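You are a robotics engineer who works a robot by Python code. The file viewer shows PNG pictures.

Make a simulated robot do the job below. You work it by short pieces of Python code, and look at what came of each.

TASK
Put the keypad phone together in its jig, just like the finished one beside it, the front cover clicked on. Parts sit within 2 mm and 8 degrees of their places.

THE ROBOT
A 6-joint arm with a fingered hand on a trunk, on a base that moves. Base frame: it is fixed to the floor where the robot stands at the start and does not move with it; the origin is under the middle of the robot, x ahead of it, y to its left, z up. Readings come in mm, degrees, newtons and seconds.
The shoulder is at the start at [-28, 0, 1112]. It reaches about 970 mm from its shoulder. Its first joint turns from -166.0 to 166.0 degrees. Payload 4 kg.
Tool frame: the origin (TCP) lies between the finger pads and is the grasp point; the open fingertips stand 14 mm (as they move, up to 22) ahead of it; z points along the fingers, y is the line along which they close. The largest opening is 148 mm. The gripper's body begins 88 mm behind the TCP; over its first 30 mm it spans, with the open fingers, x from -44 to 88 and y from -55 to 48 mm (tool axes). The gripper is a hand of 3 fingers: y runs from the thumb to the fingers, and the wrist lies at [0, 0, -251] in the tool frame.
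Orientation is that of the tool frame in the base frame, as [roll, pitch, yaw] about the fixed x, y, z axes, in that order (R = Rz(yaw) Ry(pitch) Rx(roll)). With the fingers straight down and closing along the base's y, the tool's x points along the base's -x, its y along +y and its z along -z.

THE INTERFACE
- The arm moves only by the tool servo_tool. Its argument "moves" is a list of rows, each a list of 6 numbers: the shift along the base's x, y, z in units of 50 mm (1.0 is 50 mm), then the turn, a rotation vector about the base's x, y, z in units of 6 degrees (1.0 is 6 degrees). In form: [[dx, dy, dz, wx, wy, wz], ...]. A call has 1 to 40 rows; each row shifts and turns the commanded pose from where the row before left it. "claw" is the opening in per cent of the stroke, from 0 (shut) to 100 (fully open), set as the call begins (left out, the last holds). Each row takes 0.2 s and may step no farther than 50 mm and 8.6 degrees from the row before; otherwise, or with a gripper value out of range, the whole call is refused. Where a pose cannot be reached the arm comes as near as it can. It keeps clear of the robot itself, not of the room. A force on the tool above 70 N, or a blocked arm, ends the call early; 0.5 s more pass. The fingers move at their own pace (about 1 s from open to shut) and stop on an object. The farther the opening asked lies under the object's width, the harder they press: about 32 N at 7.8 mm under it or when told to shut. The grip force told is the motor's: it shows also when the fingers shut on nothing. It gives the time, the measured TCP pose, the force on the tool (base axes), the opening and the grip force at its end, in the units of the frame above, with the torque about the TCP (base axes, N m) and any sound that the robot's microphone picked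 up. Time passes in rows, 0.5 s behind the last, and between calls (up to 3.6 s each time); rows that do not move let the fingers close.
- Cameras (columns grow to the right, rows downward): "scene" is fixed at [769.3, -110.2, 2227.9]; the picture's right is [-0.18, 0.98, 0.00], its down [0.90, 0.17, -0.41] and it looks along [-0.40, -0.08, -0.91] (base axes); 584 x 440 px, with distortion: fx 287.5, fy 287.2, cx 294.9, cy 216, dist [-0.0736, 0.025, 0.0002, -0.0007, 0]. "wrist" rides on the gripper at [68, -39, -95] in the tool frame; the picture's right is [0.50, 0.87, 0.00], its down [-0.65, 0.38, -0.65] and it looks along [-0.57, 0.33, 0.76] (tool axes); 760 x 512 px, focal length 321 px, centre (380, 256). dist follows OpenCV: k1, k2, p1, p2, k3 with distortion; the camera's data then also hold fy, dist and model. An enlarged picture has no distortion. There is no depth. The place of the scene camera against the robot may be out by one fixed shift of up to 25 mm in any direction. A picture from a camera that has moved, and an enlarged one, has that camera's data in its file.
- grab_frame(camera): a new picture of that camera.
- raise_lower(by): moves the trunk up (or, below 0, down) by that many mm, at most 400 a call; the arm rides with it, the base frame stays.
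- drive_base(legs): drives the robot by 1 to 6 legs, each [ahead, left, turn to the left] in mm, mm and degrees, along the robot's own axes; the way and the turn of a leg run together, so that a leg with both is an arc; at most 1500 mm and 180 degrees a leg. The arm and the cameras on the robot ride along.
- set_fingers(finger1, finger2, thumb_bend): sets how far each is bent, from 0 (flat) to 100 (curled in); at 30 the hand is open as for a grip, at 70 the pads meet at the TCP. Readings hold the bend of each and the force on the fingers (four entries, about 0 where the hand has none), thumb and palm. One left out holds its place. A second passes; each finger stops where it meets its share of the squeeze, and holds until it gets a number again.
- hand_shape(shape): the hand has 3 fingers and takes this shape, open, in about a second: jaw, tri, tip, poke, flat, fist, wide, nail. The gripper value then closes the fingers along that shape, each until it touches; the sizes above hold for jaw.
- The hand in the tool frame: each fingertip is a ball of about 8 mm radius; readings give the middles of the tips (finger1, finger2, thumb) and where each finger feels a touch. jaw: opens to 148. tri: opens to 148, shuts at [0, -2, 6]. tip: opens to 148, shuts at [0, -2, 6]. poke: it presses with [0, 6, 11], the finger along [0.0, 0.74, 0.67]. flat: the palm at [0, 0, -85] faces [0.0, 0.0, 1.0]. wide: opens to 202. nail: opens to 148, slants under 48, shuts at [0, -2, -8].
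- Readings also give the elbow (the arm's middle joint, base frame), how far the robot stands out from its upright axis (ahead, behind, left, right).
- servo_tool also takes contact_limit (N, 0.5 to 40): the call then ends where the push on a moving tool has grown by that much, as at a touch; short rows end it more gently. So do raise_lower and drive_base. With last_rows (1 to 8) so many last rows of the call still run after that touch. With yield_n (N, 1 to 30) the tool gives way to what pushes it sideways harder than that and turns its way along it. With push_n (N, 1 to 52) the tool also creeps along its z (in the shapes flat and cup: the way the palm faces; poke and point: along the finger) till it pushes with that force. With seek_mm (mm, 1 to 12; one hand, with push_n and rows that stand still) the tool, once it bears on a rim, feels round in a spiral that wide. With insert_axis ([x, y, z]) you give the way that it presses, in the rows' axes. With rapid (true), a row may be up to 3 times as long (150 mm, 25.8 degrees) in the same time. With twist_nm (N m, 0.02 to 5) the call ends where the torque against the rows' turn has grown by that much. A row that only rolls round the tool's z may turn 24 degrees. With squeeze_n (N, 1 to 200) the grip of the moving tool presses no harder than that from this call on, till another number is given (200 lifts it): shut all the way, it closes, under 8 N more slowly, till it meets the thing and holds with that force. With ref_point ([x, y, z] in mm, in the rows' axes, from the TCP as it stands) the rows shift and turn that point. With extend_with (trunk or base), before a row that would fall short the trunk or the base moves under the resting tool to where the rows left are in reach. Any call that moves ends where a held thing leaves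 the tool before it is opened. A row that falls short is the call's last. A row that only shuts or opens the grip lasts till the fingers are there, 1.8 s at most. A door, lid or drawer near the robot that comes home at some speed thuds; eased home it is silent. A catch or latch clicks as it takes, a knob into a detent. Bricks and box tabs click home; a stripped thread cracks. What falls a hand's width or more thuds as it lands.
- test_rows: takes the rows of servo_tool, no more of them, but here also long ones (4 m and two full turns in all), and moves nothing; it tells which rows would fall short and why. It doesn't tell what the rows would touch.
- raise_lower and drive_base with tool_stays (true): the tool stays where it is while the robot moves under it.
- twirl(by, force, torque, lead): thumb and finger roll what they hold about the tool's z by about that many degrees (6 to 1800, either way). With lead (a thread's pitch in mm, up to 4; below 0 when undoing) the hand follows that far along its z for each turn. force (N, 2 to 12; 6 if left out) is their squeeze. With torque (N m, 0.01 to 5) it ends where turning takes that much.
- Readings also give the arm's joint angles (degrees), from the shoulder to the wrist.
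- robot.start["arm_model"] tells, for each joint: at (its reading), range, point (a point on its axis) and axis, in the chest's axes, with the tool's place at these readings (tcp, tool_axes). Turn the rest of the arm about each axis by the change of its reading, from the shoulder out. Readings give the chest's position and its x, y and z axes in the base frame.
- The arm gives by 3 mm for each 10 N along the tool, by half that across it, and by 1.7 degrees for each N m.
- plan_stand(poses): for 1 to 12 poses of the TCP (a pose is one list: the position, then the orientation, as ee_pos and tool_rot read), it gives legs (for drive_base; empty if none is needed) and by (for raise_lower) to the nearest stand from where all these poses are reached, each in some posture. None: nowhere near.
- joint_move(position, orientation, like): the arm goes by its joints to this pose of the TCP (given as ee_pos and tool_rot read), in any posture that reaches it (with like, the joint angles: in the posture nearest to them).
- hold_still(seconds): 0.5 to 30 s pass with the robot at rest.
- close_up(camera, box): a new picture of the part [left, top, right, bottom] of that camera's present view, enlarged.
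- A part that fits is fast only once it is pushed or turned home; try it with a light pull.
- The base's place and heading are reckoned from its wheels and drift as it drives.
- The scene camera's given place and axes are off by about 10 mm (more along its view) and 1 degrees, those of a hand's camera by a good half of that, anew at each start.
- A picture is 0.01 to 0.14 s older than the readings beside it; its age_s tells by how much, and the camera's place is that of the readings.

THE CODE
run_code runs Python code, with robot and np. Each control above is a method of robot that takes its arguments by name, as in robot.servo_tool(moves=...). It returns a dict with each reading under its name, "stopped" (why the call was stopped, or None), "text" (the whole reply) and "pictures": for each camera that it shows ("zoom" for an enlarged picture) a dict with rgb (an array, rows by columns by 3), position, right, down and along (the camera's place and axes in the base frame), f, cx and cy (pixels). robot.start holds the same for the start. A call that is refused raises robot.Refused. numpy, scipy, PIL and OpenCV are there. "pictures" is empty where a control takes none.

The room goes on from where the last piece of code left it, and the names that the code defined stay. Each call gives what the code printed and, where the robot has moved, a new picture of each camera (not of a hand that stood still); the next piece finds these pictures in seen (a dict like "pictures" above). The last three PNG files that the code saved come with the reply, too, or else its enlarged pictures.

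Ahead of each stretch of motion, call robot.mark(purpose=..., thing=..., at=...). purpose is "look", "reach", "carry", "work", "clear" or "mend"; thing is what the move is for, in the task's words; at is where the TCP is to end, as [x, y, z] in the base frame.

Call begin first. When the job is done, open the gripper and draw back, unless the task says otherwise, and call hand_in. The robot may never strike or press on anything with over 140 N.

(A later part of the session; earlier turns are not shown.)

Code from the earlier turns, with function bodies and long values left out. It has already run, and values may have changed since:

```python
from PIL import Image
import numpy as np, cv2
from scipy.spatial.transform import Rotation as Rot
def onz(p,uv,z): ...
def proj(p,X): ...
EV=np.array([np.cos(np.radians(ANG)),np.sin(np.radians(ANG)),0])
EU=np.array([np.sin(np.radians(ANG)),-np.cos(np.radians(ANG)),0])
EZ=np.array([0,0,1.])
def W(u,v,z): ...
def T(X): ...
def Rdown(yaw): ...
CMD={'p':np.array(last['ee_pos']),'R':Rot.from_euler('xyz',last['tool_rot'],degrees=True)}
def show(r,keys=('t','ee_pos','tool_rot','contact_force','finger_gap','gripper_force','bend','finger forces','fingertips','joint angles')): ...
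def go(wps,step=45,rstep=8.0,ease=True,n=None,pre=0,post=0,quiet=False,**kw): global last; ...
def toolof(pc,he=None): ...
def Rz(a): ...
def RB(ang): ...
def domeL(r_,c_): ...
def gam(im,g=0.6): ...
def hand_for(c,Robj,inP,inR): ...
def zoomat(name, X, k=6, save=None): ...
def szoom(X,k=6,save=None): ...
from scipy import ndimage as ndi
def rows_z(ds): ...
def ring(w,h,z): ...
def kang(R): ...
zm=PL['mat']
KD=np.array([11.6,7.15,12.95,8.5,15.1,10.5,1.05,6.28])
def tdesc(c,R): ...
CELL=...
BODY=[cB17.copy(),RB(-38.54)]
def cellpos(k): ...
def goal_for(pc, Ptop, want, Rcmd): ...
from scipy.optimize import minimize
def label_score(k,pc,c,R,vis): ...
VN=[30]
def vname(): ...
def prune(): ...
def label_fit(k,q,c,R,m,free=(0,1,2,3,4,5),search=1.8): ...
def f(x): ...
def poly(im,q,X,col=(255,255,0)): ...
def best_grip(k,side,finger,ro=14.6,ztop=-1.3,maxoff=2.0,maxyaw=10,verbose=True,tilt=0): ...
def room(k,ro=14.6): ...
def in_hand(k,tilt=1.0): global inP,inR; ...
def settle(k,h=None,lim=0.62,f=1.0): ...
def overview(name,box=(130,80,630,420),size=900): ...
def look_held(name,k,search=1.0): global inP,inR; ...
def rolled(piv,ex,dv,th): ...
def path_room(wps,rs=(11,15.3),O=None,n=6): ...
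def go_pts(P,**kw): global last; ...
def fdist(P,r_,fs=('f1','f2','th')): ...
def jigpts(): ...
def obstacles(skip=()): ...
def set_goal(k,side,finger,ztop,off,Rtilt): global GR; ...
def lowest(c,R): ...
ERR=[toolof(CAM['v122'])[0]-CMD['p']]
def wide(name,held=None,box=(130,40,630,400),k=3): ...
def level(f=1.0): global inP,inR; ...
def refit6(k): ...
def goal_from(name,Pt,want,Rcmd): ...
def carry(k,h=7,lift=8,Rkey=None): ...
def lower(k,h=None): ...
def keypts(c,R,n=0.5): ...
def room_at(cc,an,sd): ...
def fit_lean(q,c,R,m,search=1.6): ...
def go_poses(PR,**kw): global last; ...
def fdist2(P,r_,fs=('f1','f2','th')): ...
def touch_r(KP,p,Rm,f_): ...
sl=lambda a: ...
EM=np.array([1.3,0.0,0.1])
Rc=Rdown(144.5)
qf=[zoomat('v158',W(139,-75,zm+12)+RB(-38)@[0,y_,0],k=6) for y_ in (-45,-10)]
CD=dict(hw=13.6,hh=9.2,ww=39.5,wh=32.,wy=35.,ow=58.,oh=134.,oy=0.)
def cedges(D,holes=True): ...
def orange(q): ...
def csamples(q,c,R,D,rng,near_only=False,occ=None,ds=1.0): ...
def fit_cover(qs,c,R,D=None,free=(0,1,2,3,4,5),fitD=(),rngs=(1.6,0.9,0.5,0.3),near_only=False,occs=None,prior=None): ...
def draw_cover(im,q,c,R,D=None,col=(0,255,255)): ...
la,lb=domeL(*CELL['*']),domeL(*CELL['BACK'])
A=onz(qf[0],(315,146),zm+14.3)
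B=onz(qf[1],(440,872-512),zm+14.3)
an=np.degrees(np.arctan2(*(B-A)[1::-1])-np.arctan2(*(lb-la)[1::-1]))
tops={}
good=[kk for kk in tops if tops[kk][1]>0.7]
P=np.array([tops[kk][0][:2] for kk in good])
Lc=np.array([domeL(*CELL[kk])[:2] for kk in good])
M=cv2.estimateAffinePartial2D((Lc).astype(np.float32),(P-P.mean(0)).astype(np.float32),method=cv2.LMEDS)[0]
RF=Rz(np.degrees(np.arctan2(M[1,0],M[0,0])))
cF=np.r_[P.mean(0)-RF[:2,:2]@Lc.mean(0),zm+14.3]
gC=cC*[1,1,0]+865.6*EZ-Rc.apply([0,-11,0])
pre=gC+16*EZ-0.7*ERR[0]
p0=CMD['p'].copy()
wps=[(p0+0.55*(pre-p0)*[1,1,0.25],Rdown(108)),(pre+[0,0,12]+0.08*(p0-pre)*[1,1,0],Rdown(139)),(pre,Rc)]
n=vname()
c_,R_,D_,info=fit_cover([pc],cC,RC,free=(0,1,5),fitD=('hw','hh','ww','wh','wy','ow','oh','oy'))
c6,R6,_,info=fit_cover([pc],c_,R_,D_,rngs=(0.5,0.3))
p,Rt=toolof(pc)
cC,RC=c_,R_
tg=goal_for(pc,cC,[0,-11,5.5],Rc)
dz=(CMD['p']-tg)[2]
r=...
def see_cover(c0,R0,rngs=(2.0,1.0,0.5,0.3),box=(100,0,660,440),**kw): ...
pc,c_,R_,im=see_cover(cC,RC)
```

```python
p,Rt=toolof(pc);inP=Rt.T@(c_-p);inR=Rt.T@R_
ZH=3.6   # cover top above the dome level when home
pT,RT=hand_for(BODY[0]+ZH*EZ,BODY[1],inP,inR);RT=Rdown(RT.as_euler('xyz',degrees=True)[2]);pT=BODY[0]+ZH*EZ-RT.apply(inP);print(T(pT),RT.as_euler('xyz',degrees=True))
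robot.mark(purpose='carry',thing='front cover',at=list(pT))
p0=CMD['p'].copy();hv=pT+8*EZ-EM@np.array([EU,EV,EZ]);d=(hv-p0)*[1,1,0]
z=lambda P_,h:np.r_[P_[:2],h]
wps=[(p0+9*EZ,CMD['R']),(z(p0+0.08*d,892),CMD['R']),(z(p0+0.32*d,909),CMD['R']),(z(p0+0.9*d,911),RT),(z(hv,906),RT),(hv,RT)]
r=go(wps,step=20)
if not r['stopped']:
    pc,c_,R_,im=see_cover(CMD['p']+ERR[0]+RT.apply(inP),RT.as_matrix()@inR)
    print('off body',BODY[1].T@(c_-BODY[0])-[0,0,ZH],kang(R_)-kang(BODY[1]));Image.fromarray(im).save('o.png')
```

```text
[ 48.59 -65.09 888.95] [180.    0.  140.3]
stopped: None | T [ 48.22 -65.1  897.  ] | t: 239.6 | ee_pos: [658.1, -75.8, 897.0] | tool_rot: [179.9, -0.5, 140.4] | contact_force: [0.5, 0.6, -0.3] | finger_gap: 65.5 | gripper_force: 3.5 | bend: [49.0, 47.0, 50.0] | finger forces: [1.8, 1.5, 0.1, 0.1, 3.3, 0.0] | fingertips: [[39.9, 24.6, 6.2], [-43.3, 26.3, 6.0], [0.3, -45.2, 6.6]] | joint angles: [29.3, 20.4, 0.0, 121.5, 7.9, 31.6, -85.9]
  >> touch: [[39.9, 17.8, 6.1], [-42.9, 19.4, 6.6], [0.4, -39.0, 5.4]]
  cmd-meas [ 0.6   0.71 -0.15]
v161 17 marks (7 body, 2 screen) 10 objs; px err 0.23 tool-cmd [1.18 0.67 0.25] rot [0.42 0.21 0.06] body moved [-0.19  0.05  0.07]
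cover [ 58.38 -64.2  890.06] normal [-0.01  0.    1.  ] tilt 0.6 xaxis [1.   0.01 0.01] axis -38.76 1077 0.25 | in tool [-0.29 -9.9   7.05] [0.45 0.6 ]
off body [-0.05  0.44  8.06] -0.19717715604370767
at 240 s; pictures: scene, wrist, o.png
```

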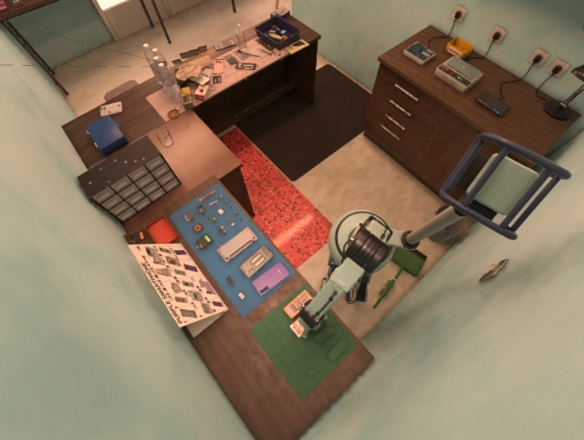

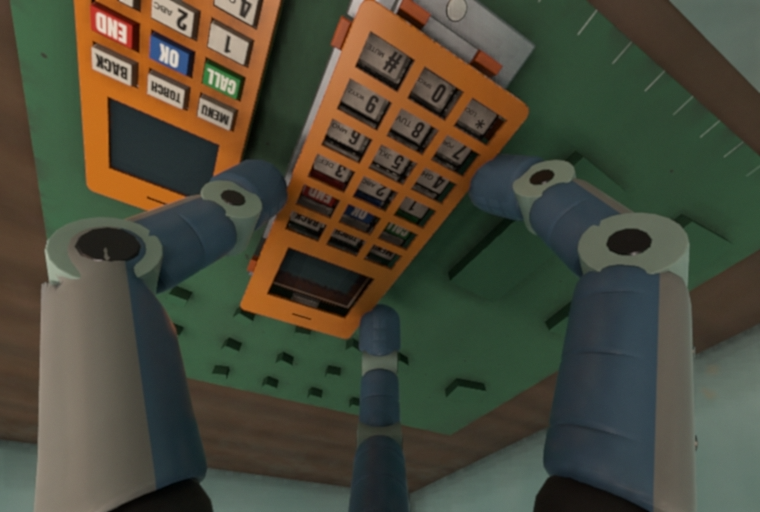

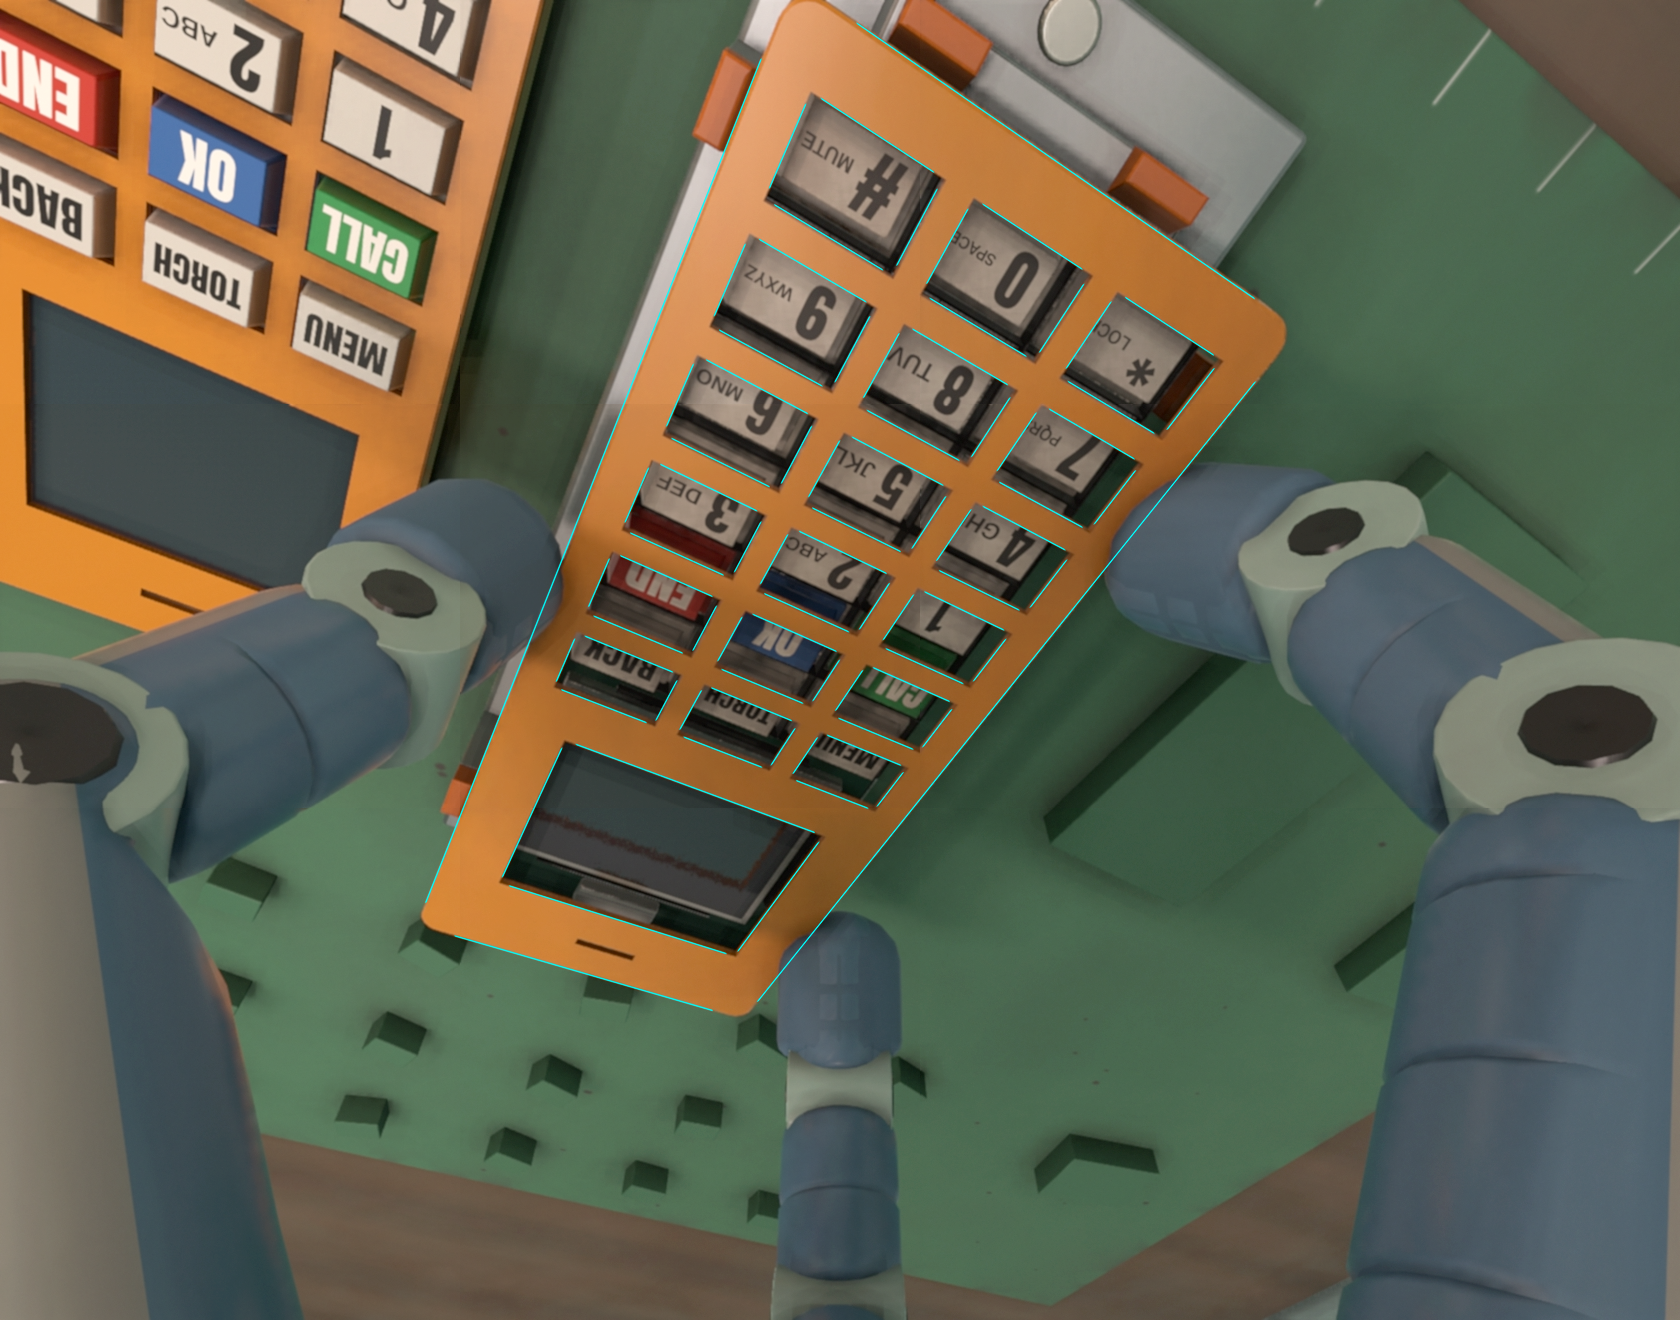

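```python
def cover_to(pc,c_,R_,off,level_=0.8):
    p,Rt=toolof(pc);dR=Rot.from_matrix(BODY[1]@R_.T).as_rotvec()*[level_,level_,1];dR=Rot.from_rotvec(dR)
    return CMD['p']+(BODY[0]+BODY[1]@np.array(off,float)+ZH*EZ+dR.apply(p-c_))-p,dR*CMD['R']
tg,Rg=cover_to(pc,c_,R_,(0,0.15,4.6))
r=go([(tg+1.5*EZ,Rg),(tg,Rg)],n=2,ease=False,contact_limit=3,quiet=True);show(r,('t','contact_force','finger forces'))
BSAVE=[BODY[0].copy(),BODY[1].copy()]
pc,c_,R_,im=see_cover(c_-3.4*EZ,R_,near_only=True)
print('off body',BODY[1].T@(c_-BODY[0])-[0,0,ZH],kang(R_)-kang(BODY[1]))
def keys_in_holes(name,c,R,keys=('#','0','*','9','8','7','6','5','4','3','2','1','END','OK','CALL','BACK','TORCH','MENU')):
    out=[]
    for kk in keys:
        qk=zoomat(name,cellpos(kk)+6*EZ,k=10);a=qk['rgb'].astype(np.float32);mk=ndi.binary_dilation((a[...,0]-a[...,2]>45)&(a[...,1]-a[...,2]>18)&(a[...,0]>a[...,1]*1.25),iterations=3)
        vis=cv2.GaussianBlur((~mk).astype(np.float32),(0,0),2);f=lambda x:-label_score(kk,qk,cellpos(kk)+BODY[1]@[x[0],x[1],0],BODY[1],vis)
        x0=min(((dx,dy) for dx in np.arange(-1.2,1.21,0.2) for dy in np.arange(-1.2,1.21,0.2)),key=f);s=minimize(f,x0,method='Nelder-Mead',options=dict(xatol=0.01,fatol=1e-3,initial_simplex=np.array(x0)+np.r_[np.zeros((1,2)),np.eye(2)*0.1]))
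        X=cellpos(kk)+BODY[1]@[s.x[0],s.x[1],KD[7]];h=R.T@(X-c)-domeL(*CELL[kk]);out.append((kk,h,-s.fun,s.x))
    print(' | '.join(f"{kk} {h.round(2)} {n_:.2f}" for kk,h,n_,_ in out));return out
ko=keys_in_holes(f'v{VN[0]}',c_,R_);Image.fromarray(im[:1100,350:1400]).save('o.png')
```

```text
stopped: None | T [ 47.7  -66.04 893.7 ] | t: 240.4 | contact_force: [-0.2, -0.2, -0.3] | finger forces: [2.0, 1.4, 0.1, 0.0, 3.3, 0.0]
  >> touch: [[39.9, 17.8, 6.0], [-42.9, 20.2, 5.8], [0.0, -38.7, 5.8]]
v162 27 marks (16 body, 2 screen) 11 objs; px err 0.26 tool-cmd [ 0.89  1.13 -0.17] rot [ 0.2  -0.13 -0.01] body moved [0.   0.01 0.01]
cover [ 58.14 -64.02 886.16] normal [-0.   -0.01  1.  ] tilt 0.4 xaxis [1.   0.01 0.  ] axis -38.71 756 0.16 | in tool [-0.28 -9.89  7.1 ] [0.45 0.49]
off body [-0.28  0.61  4.16] -0.15193430422289111
# [ 0.49 -0.58 -1.21] 0.91 | 0 [ 0.8  -0.32 -1.16] 0.88 | * [ 0.47 -0.42 -1.1 ] 0.93 | 9 [ 0.38 -0.17 -1.28] 0.94 | 8 [ 0.34 -0.27 -1.23] 0.98 | 7 [ 0.54 -1.04 -1.17] 0.94 | 6 [ 0.67 -0.89 -1.35] 0.93 | 5 [ 0.49 -0.15 -1.3 ] 0.97 | 4 [ 0.15 -0.48 -1.24] 0.99 | 3 [-0.07 -0.15 -1.43] 0.95 | 2 [ 0.19 -0.18 -1.37] 0.83 | 1 [ 0.31 -0.2  -1.32] 0.98 | END [-0.05 -0.8  -1.5 ] 0.97 | OK [ 0.33 -0.35 -1.44] 0.95 | CALL [ 0.01 -0.64 -1.39] 0.93 | BACK [ 0.35 -0.09 -1.57] 0.97 | TORCH [ 0.33 -0.39 -1.52] 0.99 | MENU [-0.08 -0.25 -1.46] 0.98
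at 240 s; pictures: scene, wrist, o.png
```

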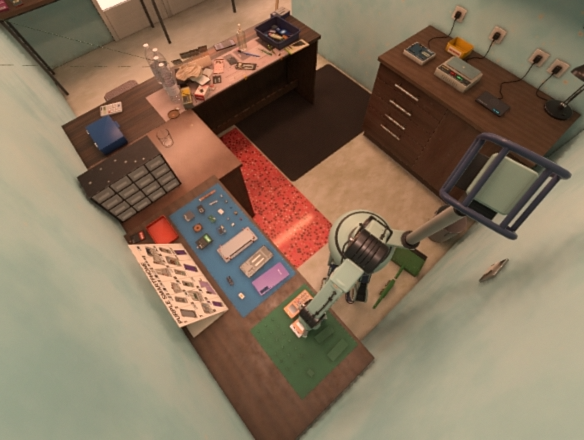

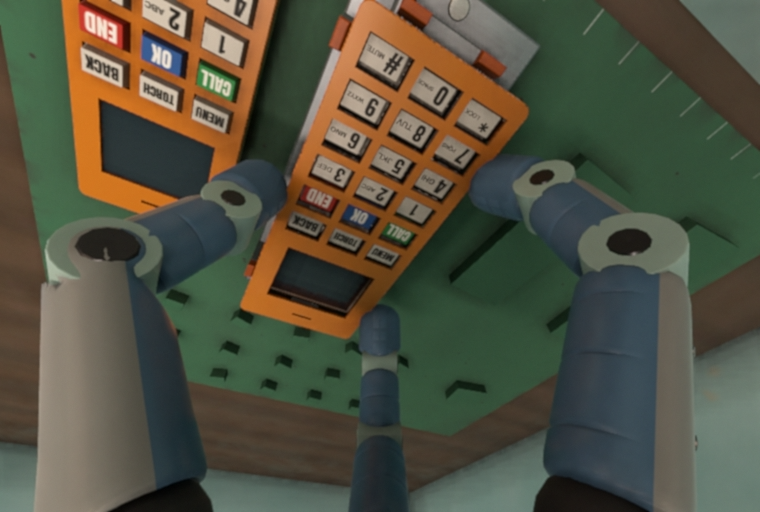

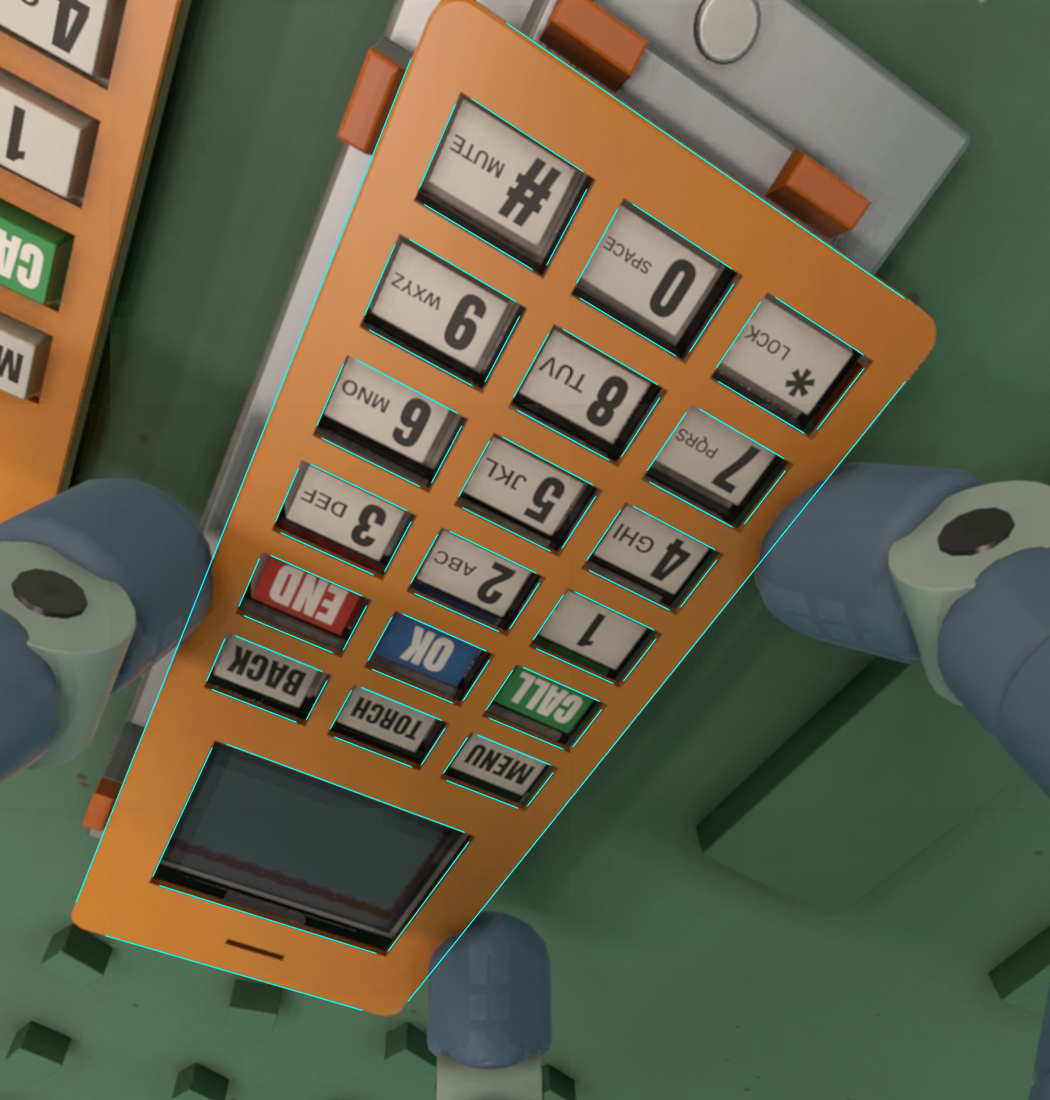

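```python
tg,Rg=cover_to(pc,c_,R_,(0.03,0.12,2.4));dz=(CMD['p']-tg)[2]
r=go_poses([(tg+dz*EZ,Rg),(tg+0.55*dz*EZ,Rg),(tg,Rg)],contact_limit=3)
pc,c_,R_,im=see_cover(c_-1.8*EZ+BODY[1]@[0.3,-0.5,0],R_,near_only=True,rngs=(1.2,0.8,0.5,0.3))
print('off body',BODY[1].T@(c_-BODY[0])-[0,0,ZH],kang(R_)-kang(BODY[1]))
ko=keys_in_holes(f'v{VN[0]}',c_,R_);print(np.mean([o[1] for o in ko],0));Image.fromarray(im[:1100,350:1400]).save('o.png')
```

```text
stopped: None | T [ 48.44 -65.05 891.8 ] | t: 241.4 | contact_force: [0.5, -0.3, 0.3] | finger_gap: 65.5 | finger forces: [1.9, 1.4, 0.0, 0.0, 3.3, 0.0]
  >> touch: [[40.0, 17.9, 6.0], [-43.4, 20.3, 6.1], [-0.1, -38.7, 6.3]]
v163 26 marks (15 body, 2 screen) 11 objs; px err 0.27 tool-cmd [ 0.83  0.88 -0.23] rot [ 0.24  0.23 -0.13] body moved [-0.03 -0.    0.01]
cover [ 58.39 -64.73 884.36] normal [0. 0. 1.] tilt 0.1 xaxis [ 1.    0.02 -0.  ] axis -38.25 757 0.12 | in tool [-0.27 -9.9   7.05] [0.39 0.56]
off body [-0.01 -0.1   2.36] 0.2941964842030984
# [-0.22 -0.01  0.21] 0.91 | 0 [0.1  0.39 0.2 ] 0.88 | * [-0.24  0.42  0.18] 0.94 | 9 [-0.24  0.4   0.24] 0.94 | 8 [-0.28  0.44  0.22] 0.98 | 7 [-0.08 -0.2   0.21] 0.95 | 6 [ 0.16 -0.32  0.26] 0.93 | 5 [-0.02  0.56  0.25] 0.98 | 4 [-0.36  0.36  0.24] 0.99 | 3 [-0.48  0.44  0.29] 0.95 | 2 [-0.22  0.54  0.28] 0.83 | 1 [-0.1   0.63  0.26] 0.99 | END [-0.37 -0.22  0.32] 0.98 | OK [0.02 0.35 0.3 ] 0.96 | CALL [-0.31  0.21  0.29] 0.95 | BACK [0.14 0.49 0.35] 0.97 | TORCH [0.11 0.32 0.33] 0.99 | MENU [-0.29  0.59  0.32] 0.98
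[-0.15  0.3   0.26]
at 241 s; pictures: scene, wrist, o.png
```

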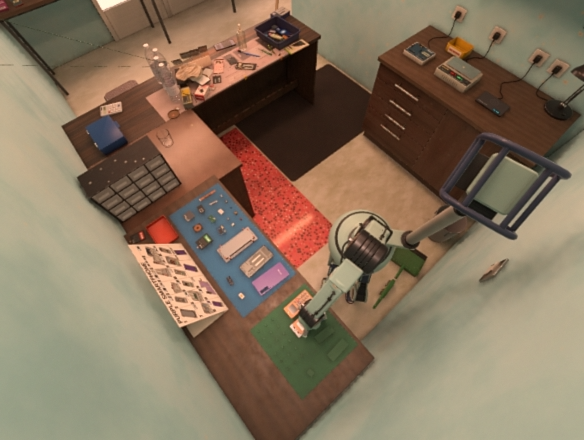

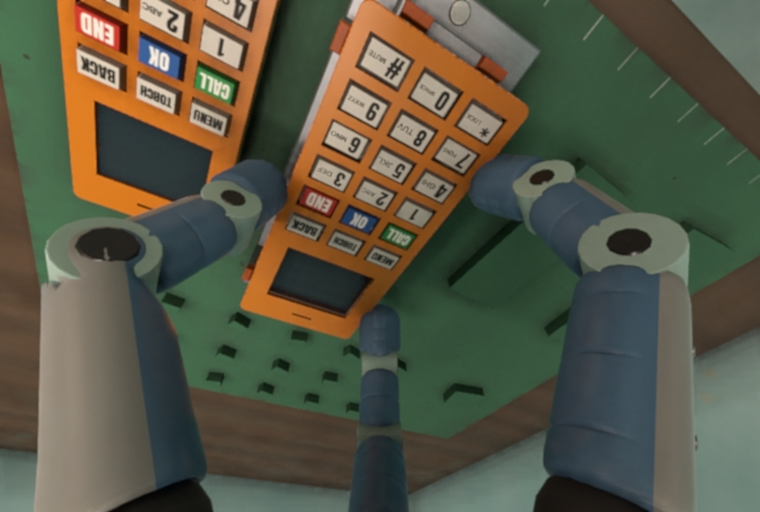

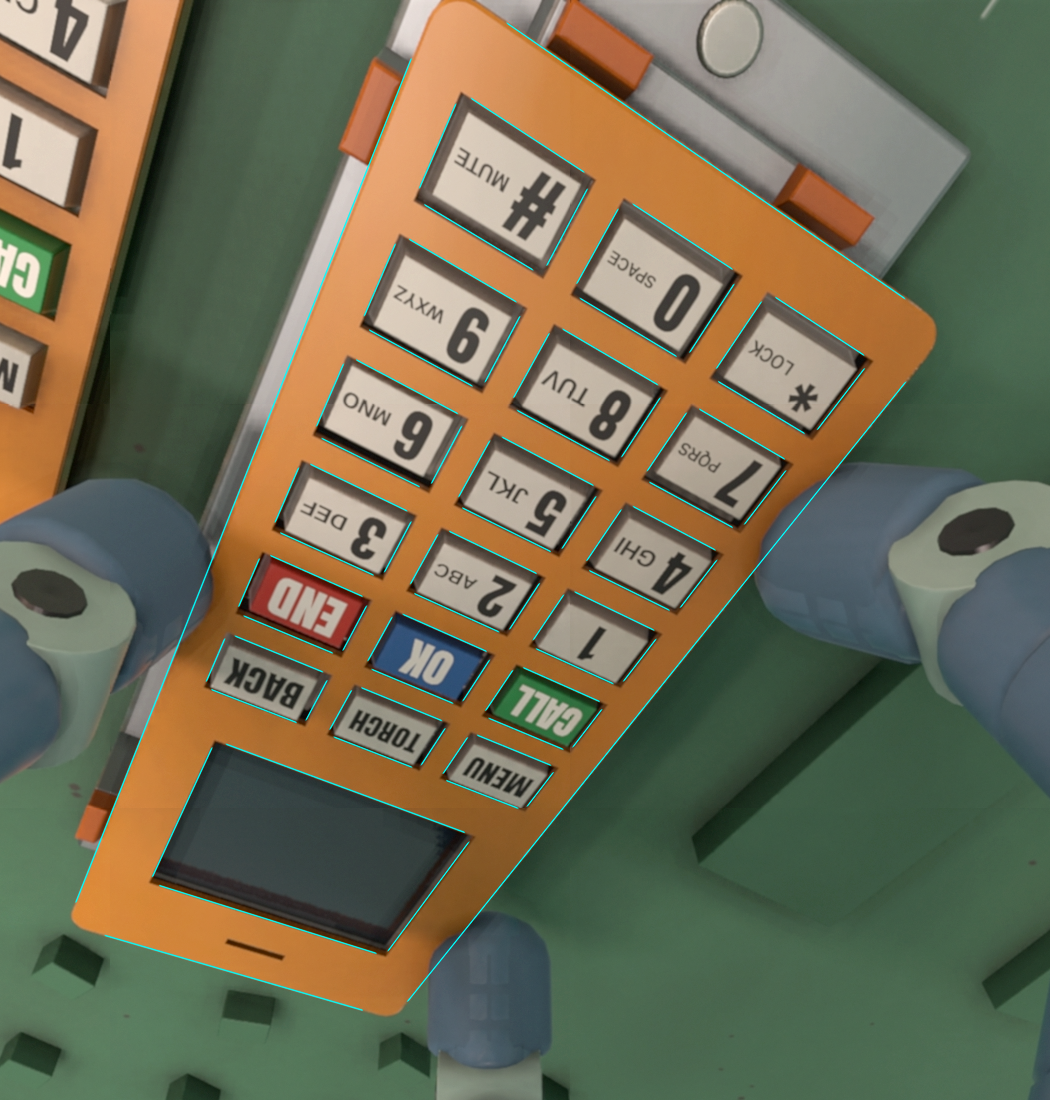

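```python
tg,Rg=cover_to(pc,c_,R_,(0.0,0.05,2.0));Rg=Rot.from_euler('z',0.08,degrees=True)*Rg
r=go_poses([(tg-z_*EZ,Rg) for z_ in (0,0.5,1.0,1.5,2.0,2.5,3.0)],contact_limit=4);print(r['text'][-400:],r.get('moment'))
pc,c_,R_,im=see_cover(c_-1.5*EZ,R_,near_only=True,rngs=(1.2,0.8,0.5,0.3))
print('off body',BODY[1].T@(c_-BODY[0])-[0,0,ZH],kang(R_)-kang(BODY[1]))
ko=keys_in_holes(f'v{VN[0]}',c_,R_);print(np.mean([o[1] for o in ko],0));Image.fromarray(im[:1100,350:1400]).save('o.png')
```

```text
stopped: None | T [ 47.06 -65.27 888.4 ] | t: 243.0 | contact_force: [0.6, -0.2, 0.4] | finger_gap: 65.4 | finger forces: [1.8, 1.4, 0.0, 0.0, 3.3, 0.1]
  >> touch: [[40.5, 18.0, 6.1], [-42.4, 19.3, 7.0], [0.2, -38.8, 5.9]]
9]]
joint angles: [29.6, 21.5, 0.0, 121.8, 9.7, 30.2, -87.9]
elbow: [490.6, 37.4, 1422.7]
joints allow a turn about the tool's z of: [260.0, -80.0]
trunk travel left (down, up): [-262.0, 54.0]
robot x, y, heading: [322.3, 123.3, 0.2]
stands out: [415.0, 286.0, 359.0, 266.0]
chest position: [263.9, 121.9, 1116.9]
chest axes: [[0.9895, 0.0056, -0.1444], [-0.0057, 1.0, 0.0], [0.1444, 0.0008, 0.9895]] [-0.01, -0.01, 0.02]
v164 28 marks (16 body, 2 screen) 11 objs; px err 0.31 tool-cmd [0.8  0.72 0.09] rot [0.29 0.11 0.14] body moved [ 0.03  0.02 -0.03]
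cover [ 58.42 -64.8  882.04] normal [-0. -0.  1.] tilt 0.2 xaxis [1.   0.01 0.  ] axis -38.73 756 0.14 | in tool [-0.25 -9.95  6.31] [0.74 0.62]
off body [-0.01 -0.2   0.04] -0.1602527924225825
# [0.24 0.23 2.86] 0.90 | 0 [0.42 0.5  2.86] 0.89 | * [0.22 0.39 2.87] 0.93 | 9 [0.11 0.64 2.81] 0.94 | 8 [0.08 0.54 2.81] 0.97 | 7 [ 0.29 -0.23  2.82] 0.95 | 6 [ 0.39 -0.07  2.76] 0.93 | 5 [0.23 0.67 2.76] 0.98 | 4 [-0.1   0.31  2.77] 0.99 | 3 [-0.33  0.68  2.71] 0.95 | 2 [-0.08  0.63  2.71] 0.83 | 1 [0.05 0.59 2.71] 0.99 | END [-0.32  0.02  2.66] 0.97 | OK [0.07 0.45 2.66] 0.95 | CALL [-0.26  0.16  2.67] 0.95 | BACK [0.08 0.73 2.61] 0.97 | TORCH [0.05 0.42 2.61] 0.99 | MENU [-0.35  0.54  2.61] 0.98
[0.04 0.4  2.74]
at 243 s; pictures: scene, wrist, o.png
```

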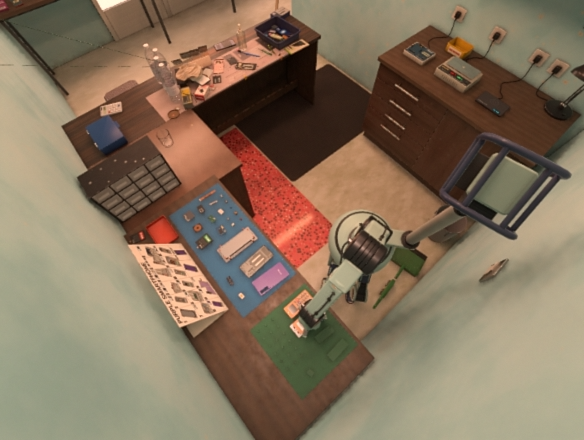

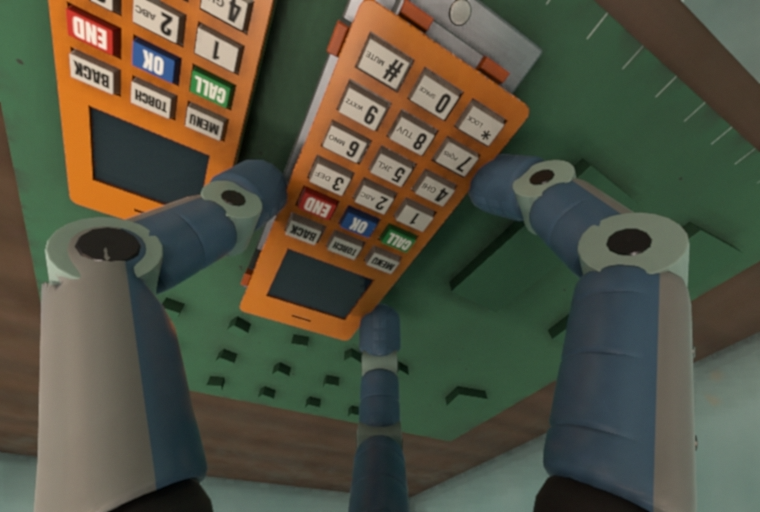

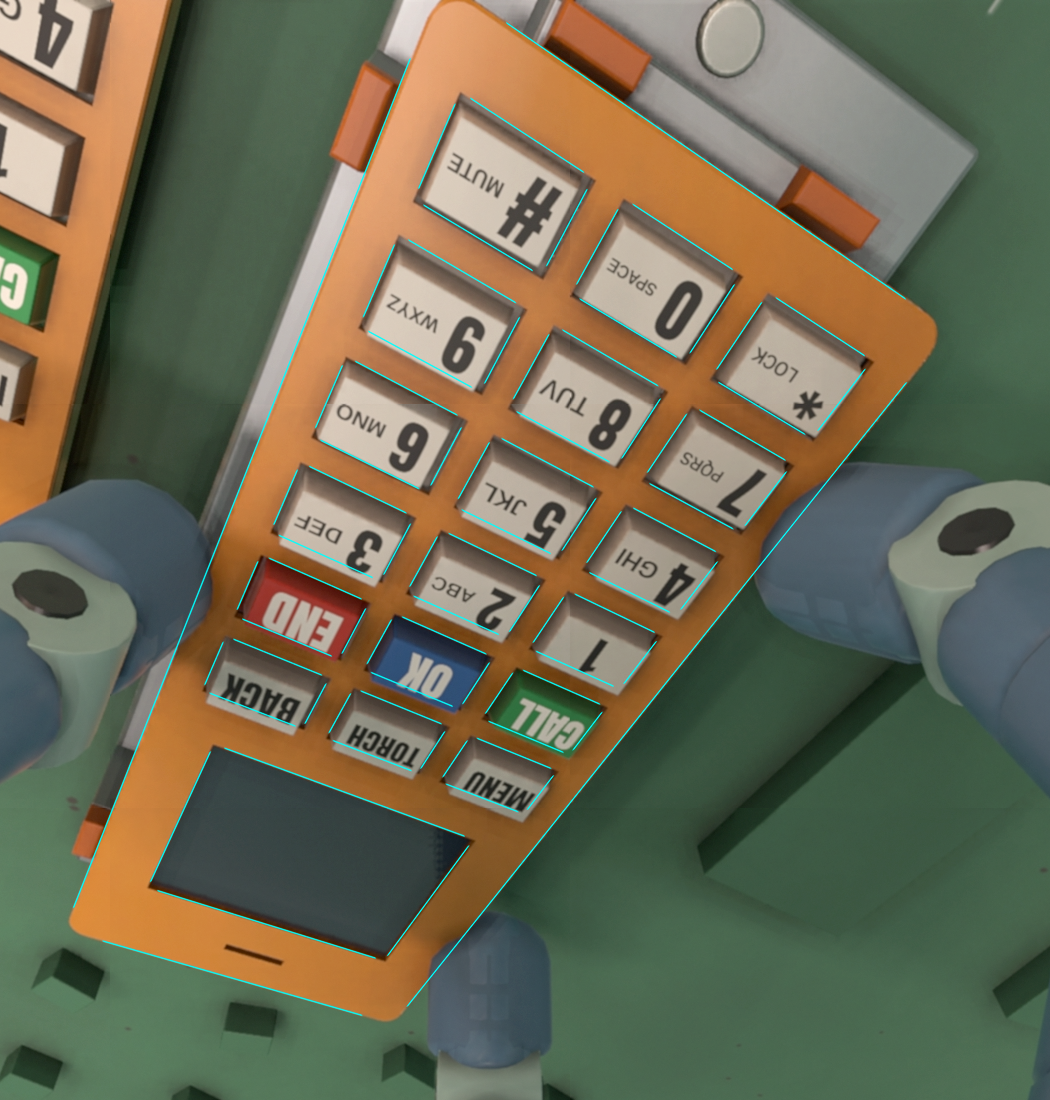

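```python
cov=(c_.copy(),R_.copy());THB=np.array([0,-52.0,14.8]);Rp=CMD['R']
def press_pose(pc,xy,h,tip=THB): return goal_for(pc,cov[0]+cov[1]@[xy[0],xy[1],h],tip,Rp)
tgt=press_pose(pc,(0,16.3),2.0);p0=CMD['p'].copy();lf=-BODY[1][:,0];zt=tgt[2]+4.5
robot.mark(purpose='clear',thing='front cover',at=list(p0+14*EZ))
z=lambda P_,h:np.r_[P_[:2],h]
r=go_pts([p0,p0+2.5*lf+3*EZ,z(p0+3*lf,zt-1.5)],claw=60)
robot.mark(purpose='reach',thing='front cover',at=list(tgt))
p1=CMD['p'].copy();r=go_pts([z(p1+0.3*(tgt-p1),zt),z(p1+0.75*(tgt-p1),zt),z(tgt,zt-1.5),tgt]);print(r['fingertips'],r['text'].split('\n')[-1][:200])
pc,c_,R_,im=see_cover(*cov,near_only=True,rngs=(1.2,0.8,0.5,0.3));print('off body',BODY[1].T@(c_-BODY[0])-[0,0,ZH],kang(R_)-kang(BODY[1]))
p,Rt=toolof(pc);print('thumb over cover at',R_.T@(p+Rt@THB-c_));Image.fromarray(im).save('o.png')
```

```text
stopped: None | T [ 45.58 -66.62 901.8 ] | t: 244.7 | contact_force: [-0.5, 0.0, -0.2] | finger_gap: 89.1 | finger forces: [0.0, 0.1, 0.0, 0.0, 0.0, 0.1]
stopped: None | T [  5.31 -48.11 899.4 ] | t: 245.8 | contact_force: [0.9, -0.2, -0.1] | finger_gap: 89.1 | finger forces: [0.1, 0.0, 0.0, 0.0, 0.0, 0.0]
[[44.8, 25.7, 6.3], [-46.5, 26.0, 5.4], [0.0, -52.2, 5.9]] chest axes: [[0.9895, 0.0056, -0.1445], [-0.0057, 1.0, 0.0001], [0.1445, 0.0008, 0.9895]]
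v165 13 marks (8 body, 1 screen) 10 objs; px err 0.35 tool-cmd [ 0.16  0.8  -0.4 ] rot [0.32 0.05 0.08] body moved [ 0.03 -0.1   0.01]
cover [ 58.51 -64.87 881.98] normal [-0.01 -0.01  1.  ] tilt 0.5 xaxis [1.   0.01 0.01] axis -38.8 463 0.18 | in tool [ 16.43 -52.97  16.64] [0.86 0.88]
off body [ 0.05 -0.16 -0.01] -0.2396976845205785
thumb over cover at [-0.72 16.47  1.61]
at 246 s; pictures: scene, wrist, o.png
```

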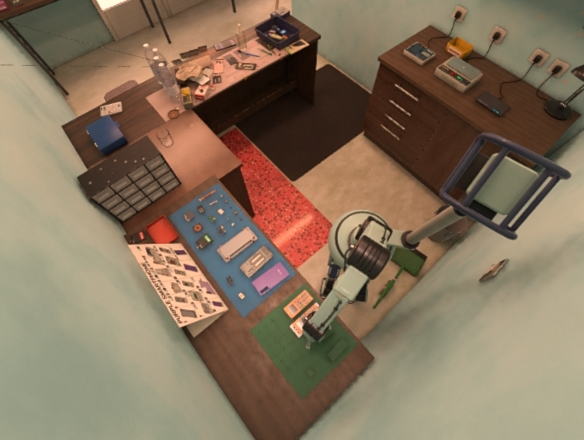

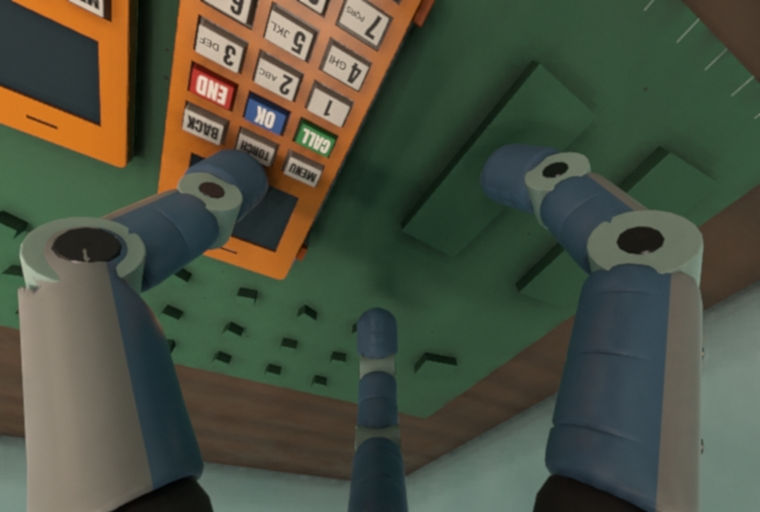

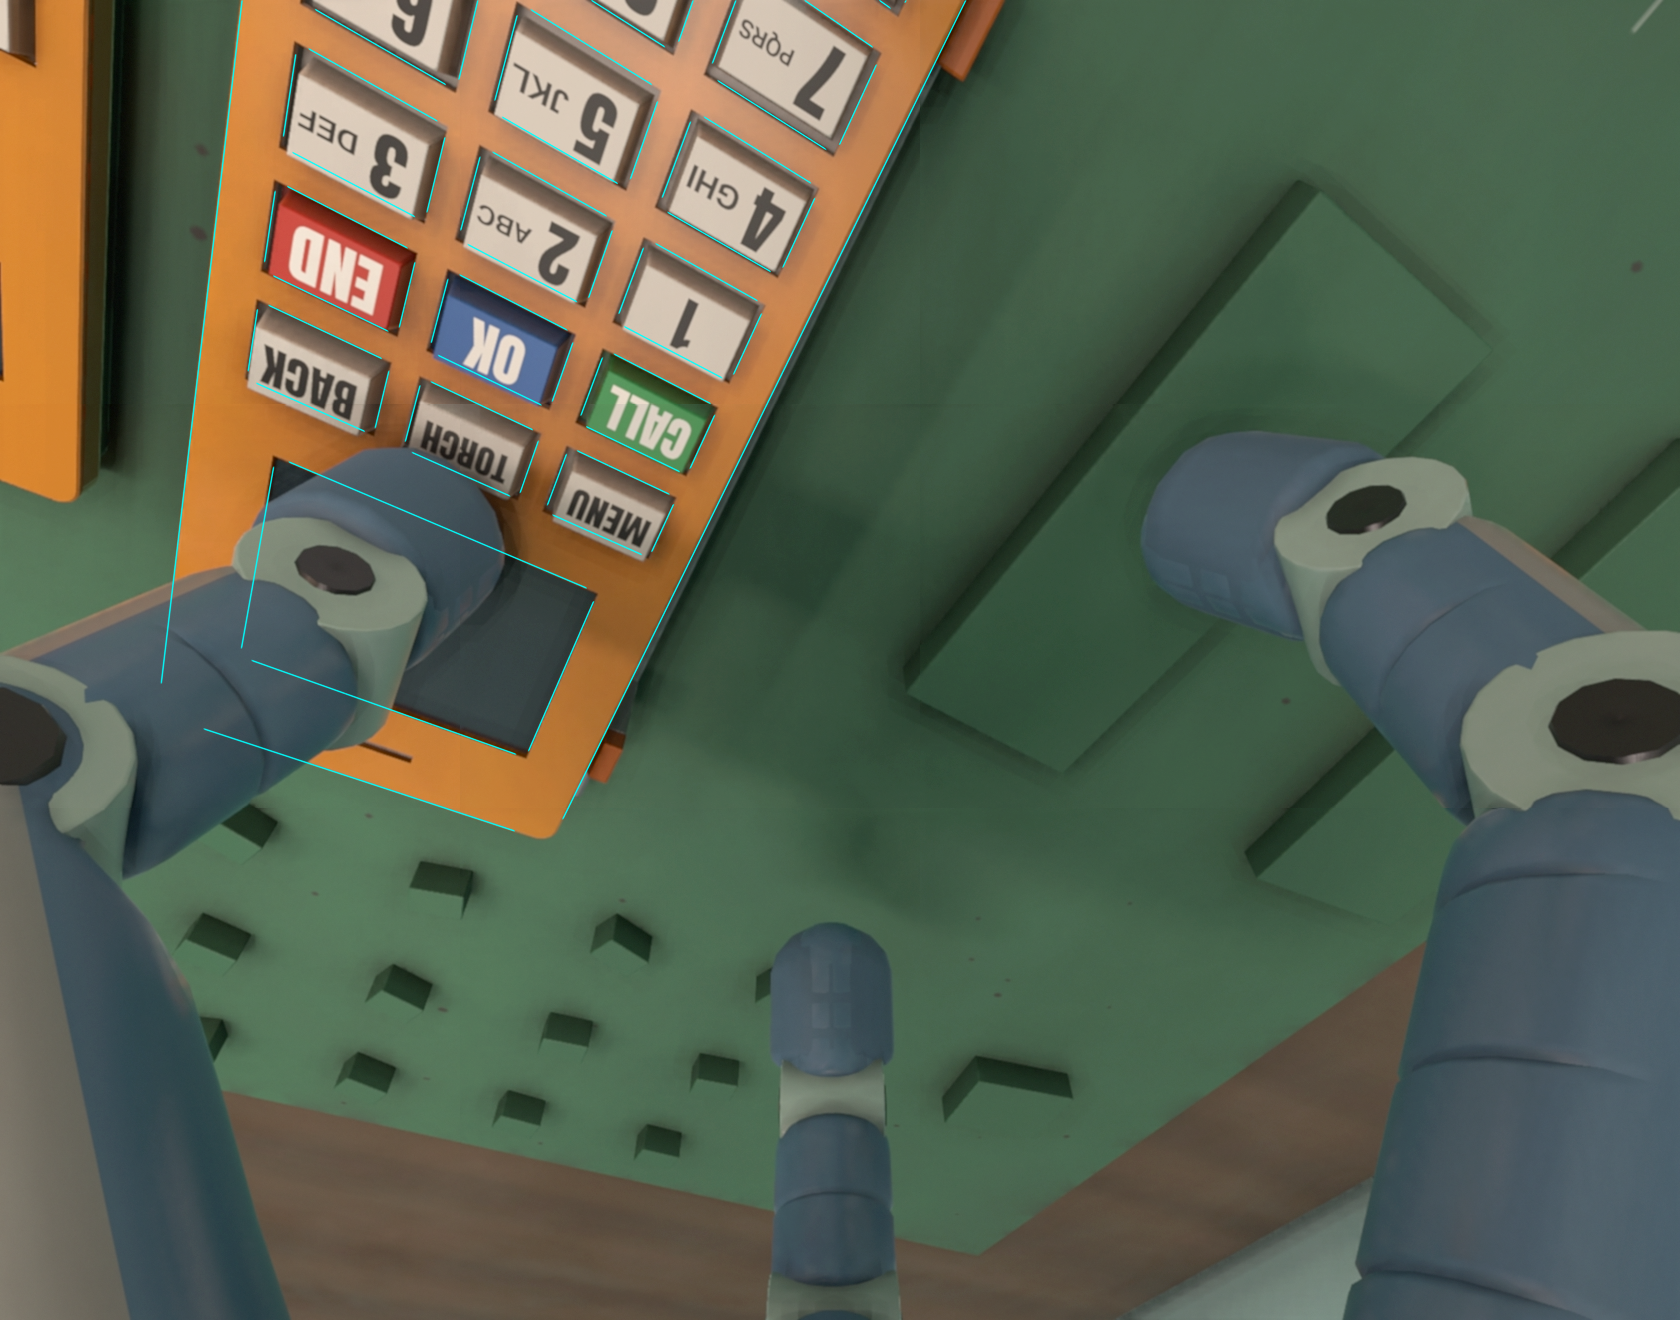

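```python
p0=CMD['p'].copy();PRE=p0.copy();robot.mark(purpose='work',thing='front cover',at=list(p0-2*EZ))
r=robot.servo_tool(moves=rows_z([-1.5]*10),contact_limit=20,squeeze_n=200);last=r;print(r['text'])
```

```text
t: 248.1
ee_pos: [698.6, -54.3, 898.1]
tool_rot: [-179.5, -0.3, 140.4]
contact_force: [1.2, -0.9, 3.9]
moment: [-0.2, 0.12, 0.08]
finger_gap: 90.2
gripper_force: 0.1
shape: nail
bend: [46.0, 46.0, 46.0]
finger forces: [0.0, 0.1, 0.1, 0.1, 4.0, 0.1]
fingertips: [[44.8, 25.7, 6.3], [-46.5, 26.0, 5.4], [-0.8, -53.2, 5.6]]
touch: [-, -, [1.1, -57.8, 14.4]]
joint angles: [24.0, 22.7, 0.0, 116.3, 5.1, 34.0, -78.0]
elbow: [505.6, 49.6, 1416.7]
joints allow a turn about the tool's z of: [250.0, -90.0]
trunk travel left (down, up): [-263.0, 54.0]
robot x, y, heading: [322.3, 123.2, 0.2]
stands out: [457.0, 286.0, 360.0, 260.0]
chest position: [263.7, 121.9, 1116.8]
chest axes: [[0.9895, 0.0055, -0.1444], [-0.0056, 1.0, -0.0001], [0.1444, 0.0009, 0.9895]]
heard: snap
stopped in row 9: the force on the tool changed by as much as was asked; the commanded pose now lies on the row's line, as far along as the tool got
at 248 s; pictures: scene, wrist
```

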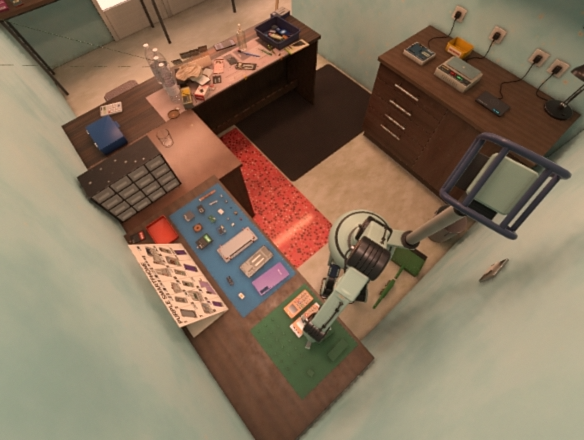

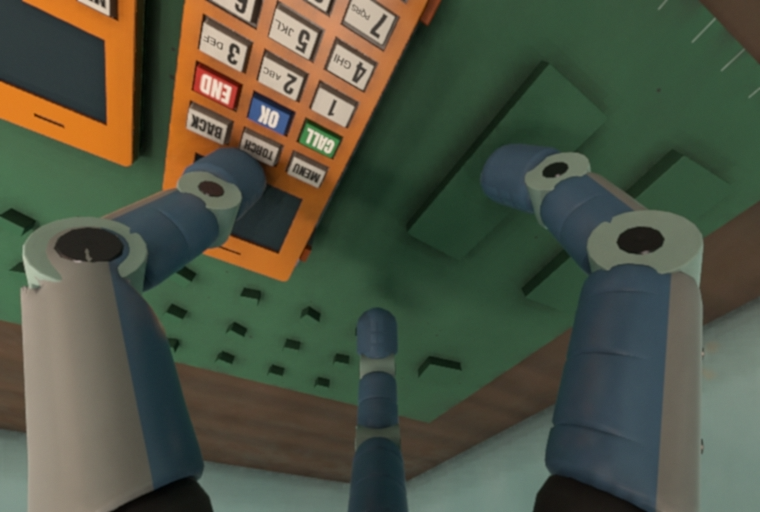

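```python
CMD['p']=PRE-1.3*EZ
pc,c_,R_,im=see_cover(*cov,near_only=True,rngs=(1.2,0.8,0.5,0.3));print('off body',BODY[1].T@(c_-BODY[0])-[0,0,ZH],kang(R_)-kang(BODY[1]))
ko=keys_in_holes(f'v{VN[0]}',c_,R_,keys=('5','4','3','2','1','END','OK','CALL','BACK','MENU'))
n=f'v{VN[0]}';a_=zoomat(n,c_+R_@[-26,45,0],k=6);b_=zoomat(n,c_+R_@[-26,-25,0],k=6);s_=szoom(c_,k=9)
Image.fromarray(np.vstack([np.hstack([gam(a_['rgb'],0.7),gam(b_['rgb'],0.7)])])).save('o.png')
```

```text
v166 8 marks (7 body, 1 screen) 10 objs; px err 0.31 tool-cmd [ 1.24  2.12 -1.15] rot [ 0.57 -0.88 -0.64] body moved [0.2  0.18 0.01]
cover [ 58.49 -64.56 882.08] normal [-0. -0.  1.] tilt 0.3 xaxis [1.   0.01 0.  ] axis -38.75 460 0.2 | in tool [ 17.5  -51.56  15.44] [ 0.41 -0.43]
off body [-0.16 -0.04  0.08] -0.20467061903603678
5 [0.38 0.49 2.74] 0.94 | 4 [0.12 0.13 2.81] 0.95 | 3 [-0.25  0.47  2.63] 0.90 | 2 [0.07 0.43 2.68] 0.74 | 1 [0.26 0.36 2.74] 0.95 | END [-0.24 -0.24  2.57] 0.93 | OK [0.21 0.2  2.62] 0.91 | CALL [-0.05 -0.1   2.68] 0.94 | BACK [0.15 0.44 2.5 ] 0.95 | MENU [-0.16  0.24  2.62] 0.97
at 248 s; pictures: o.png
```

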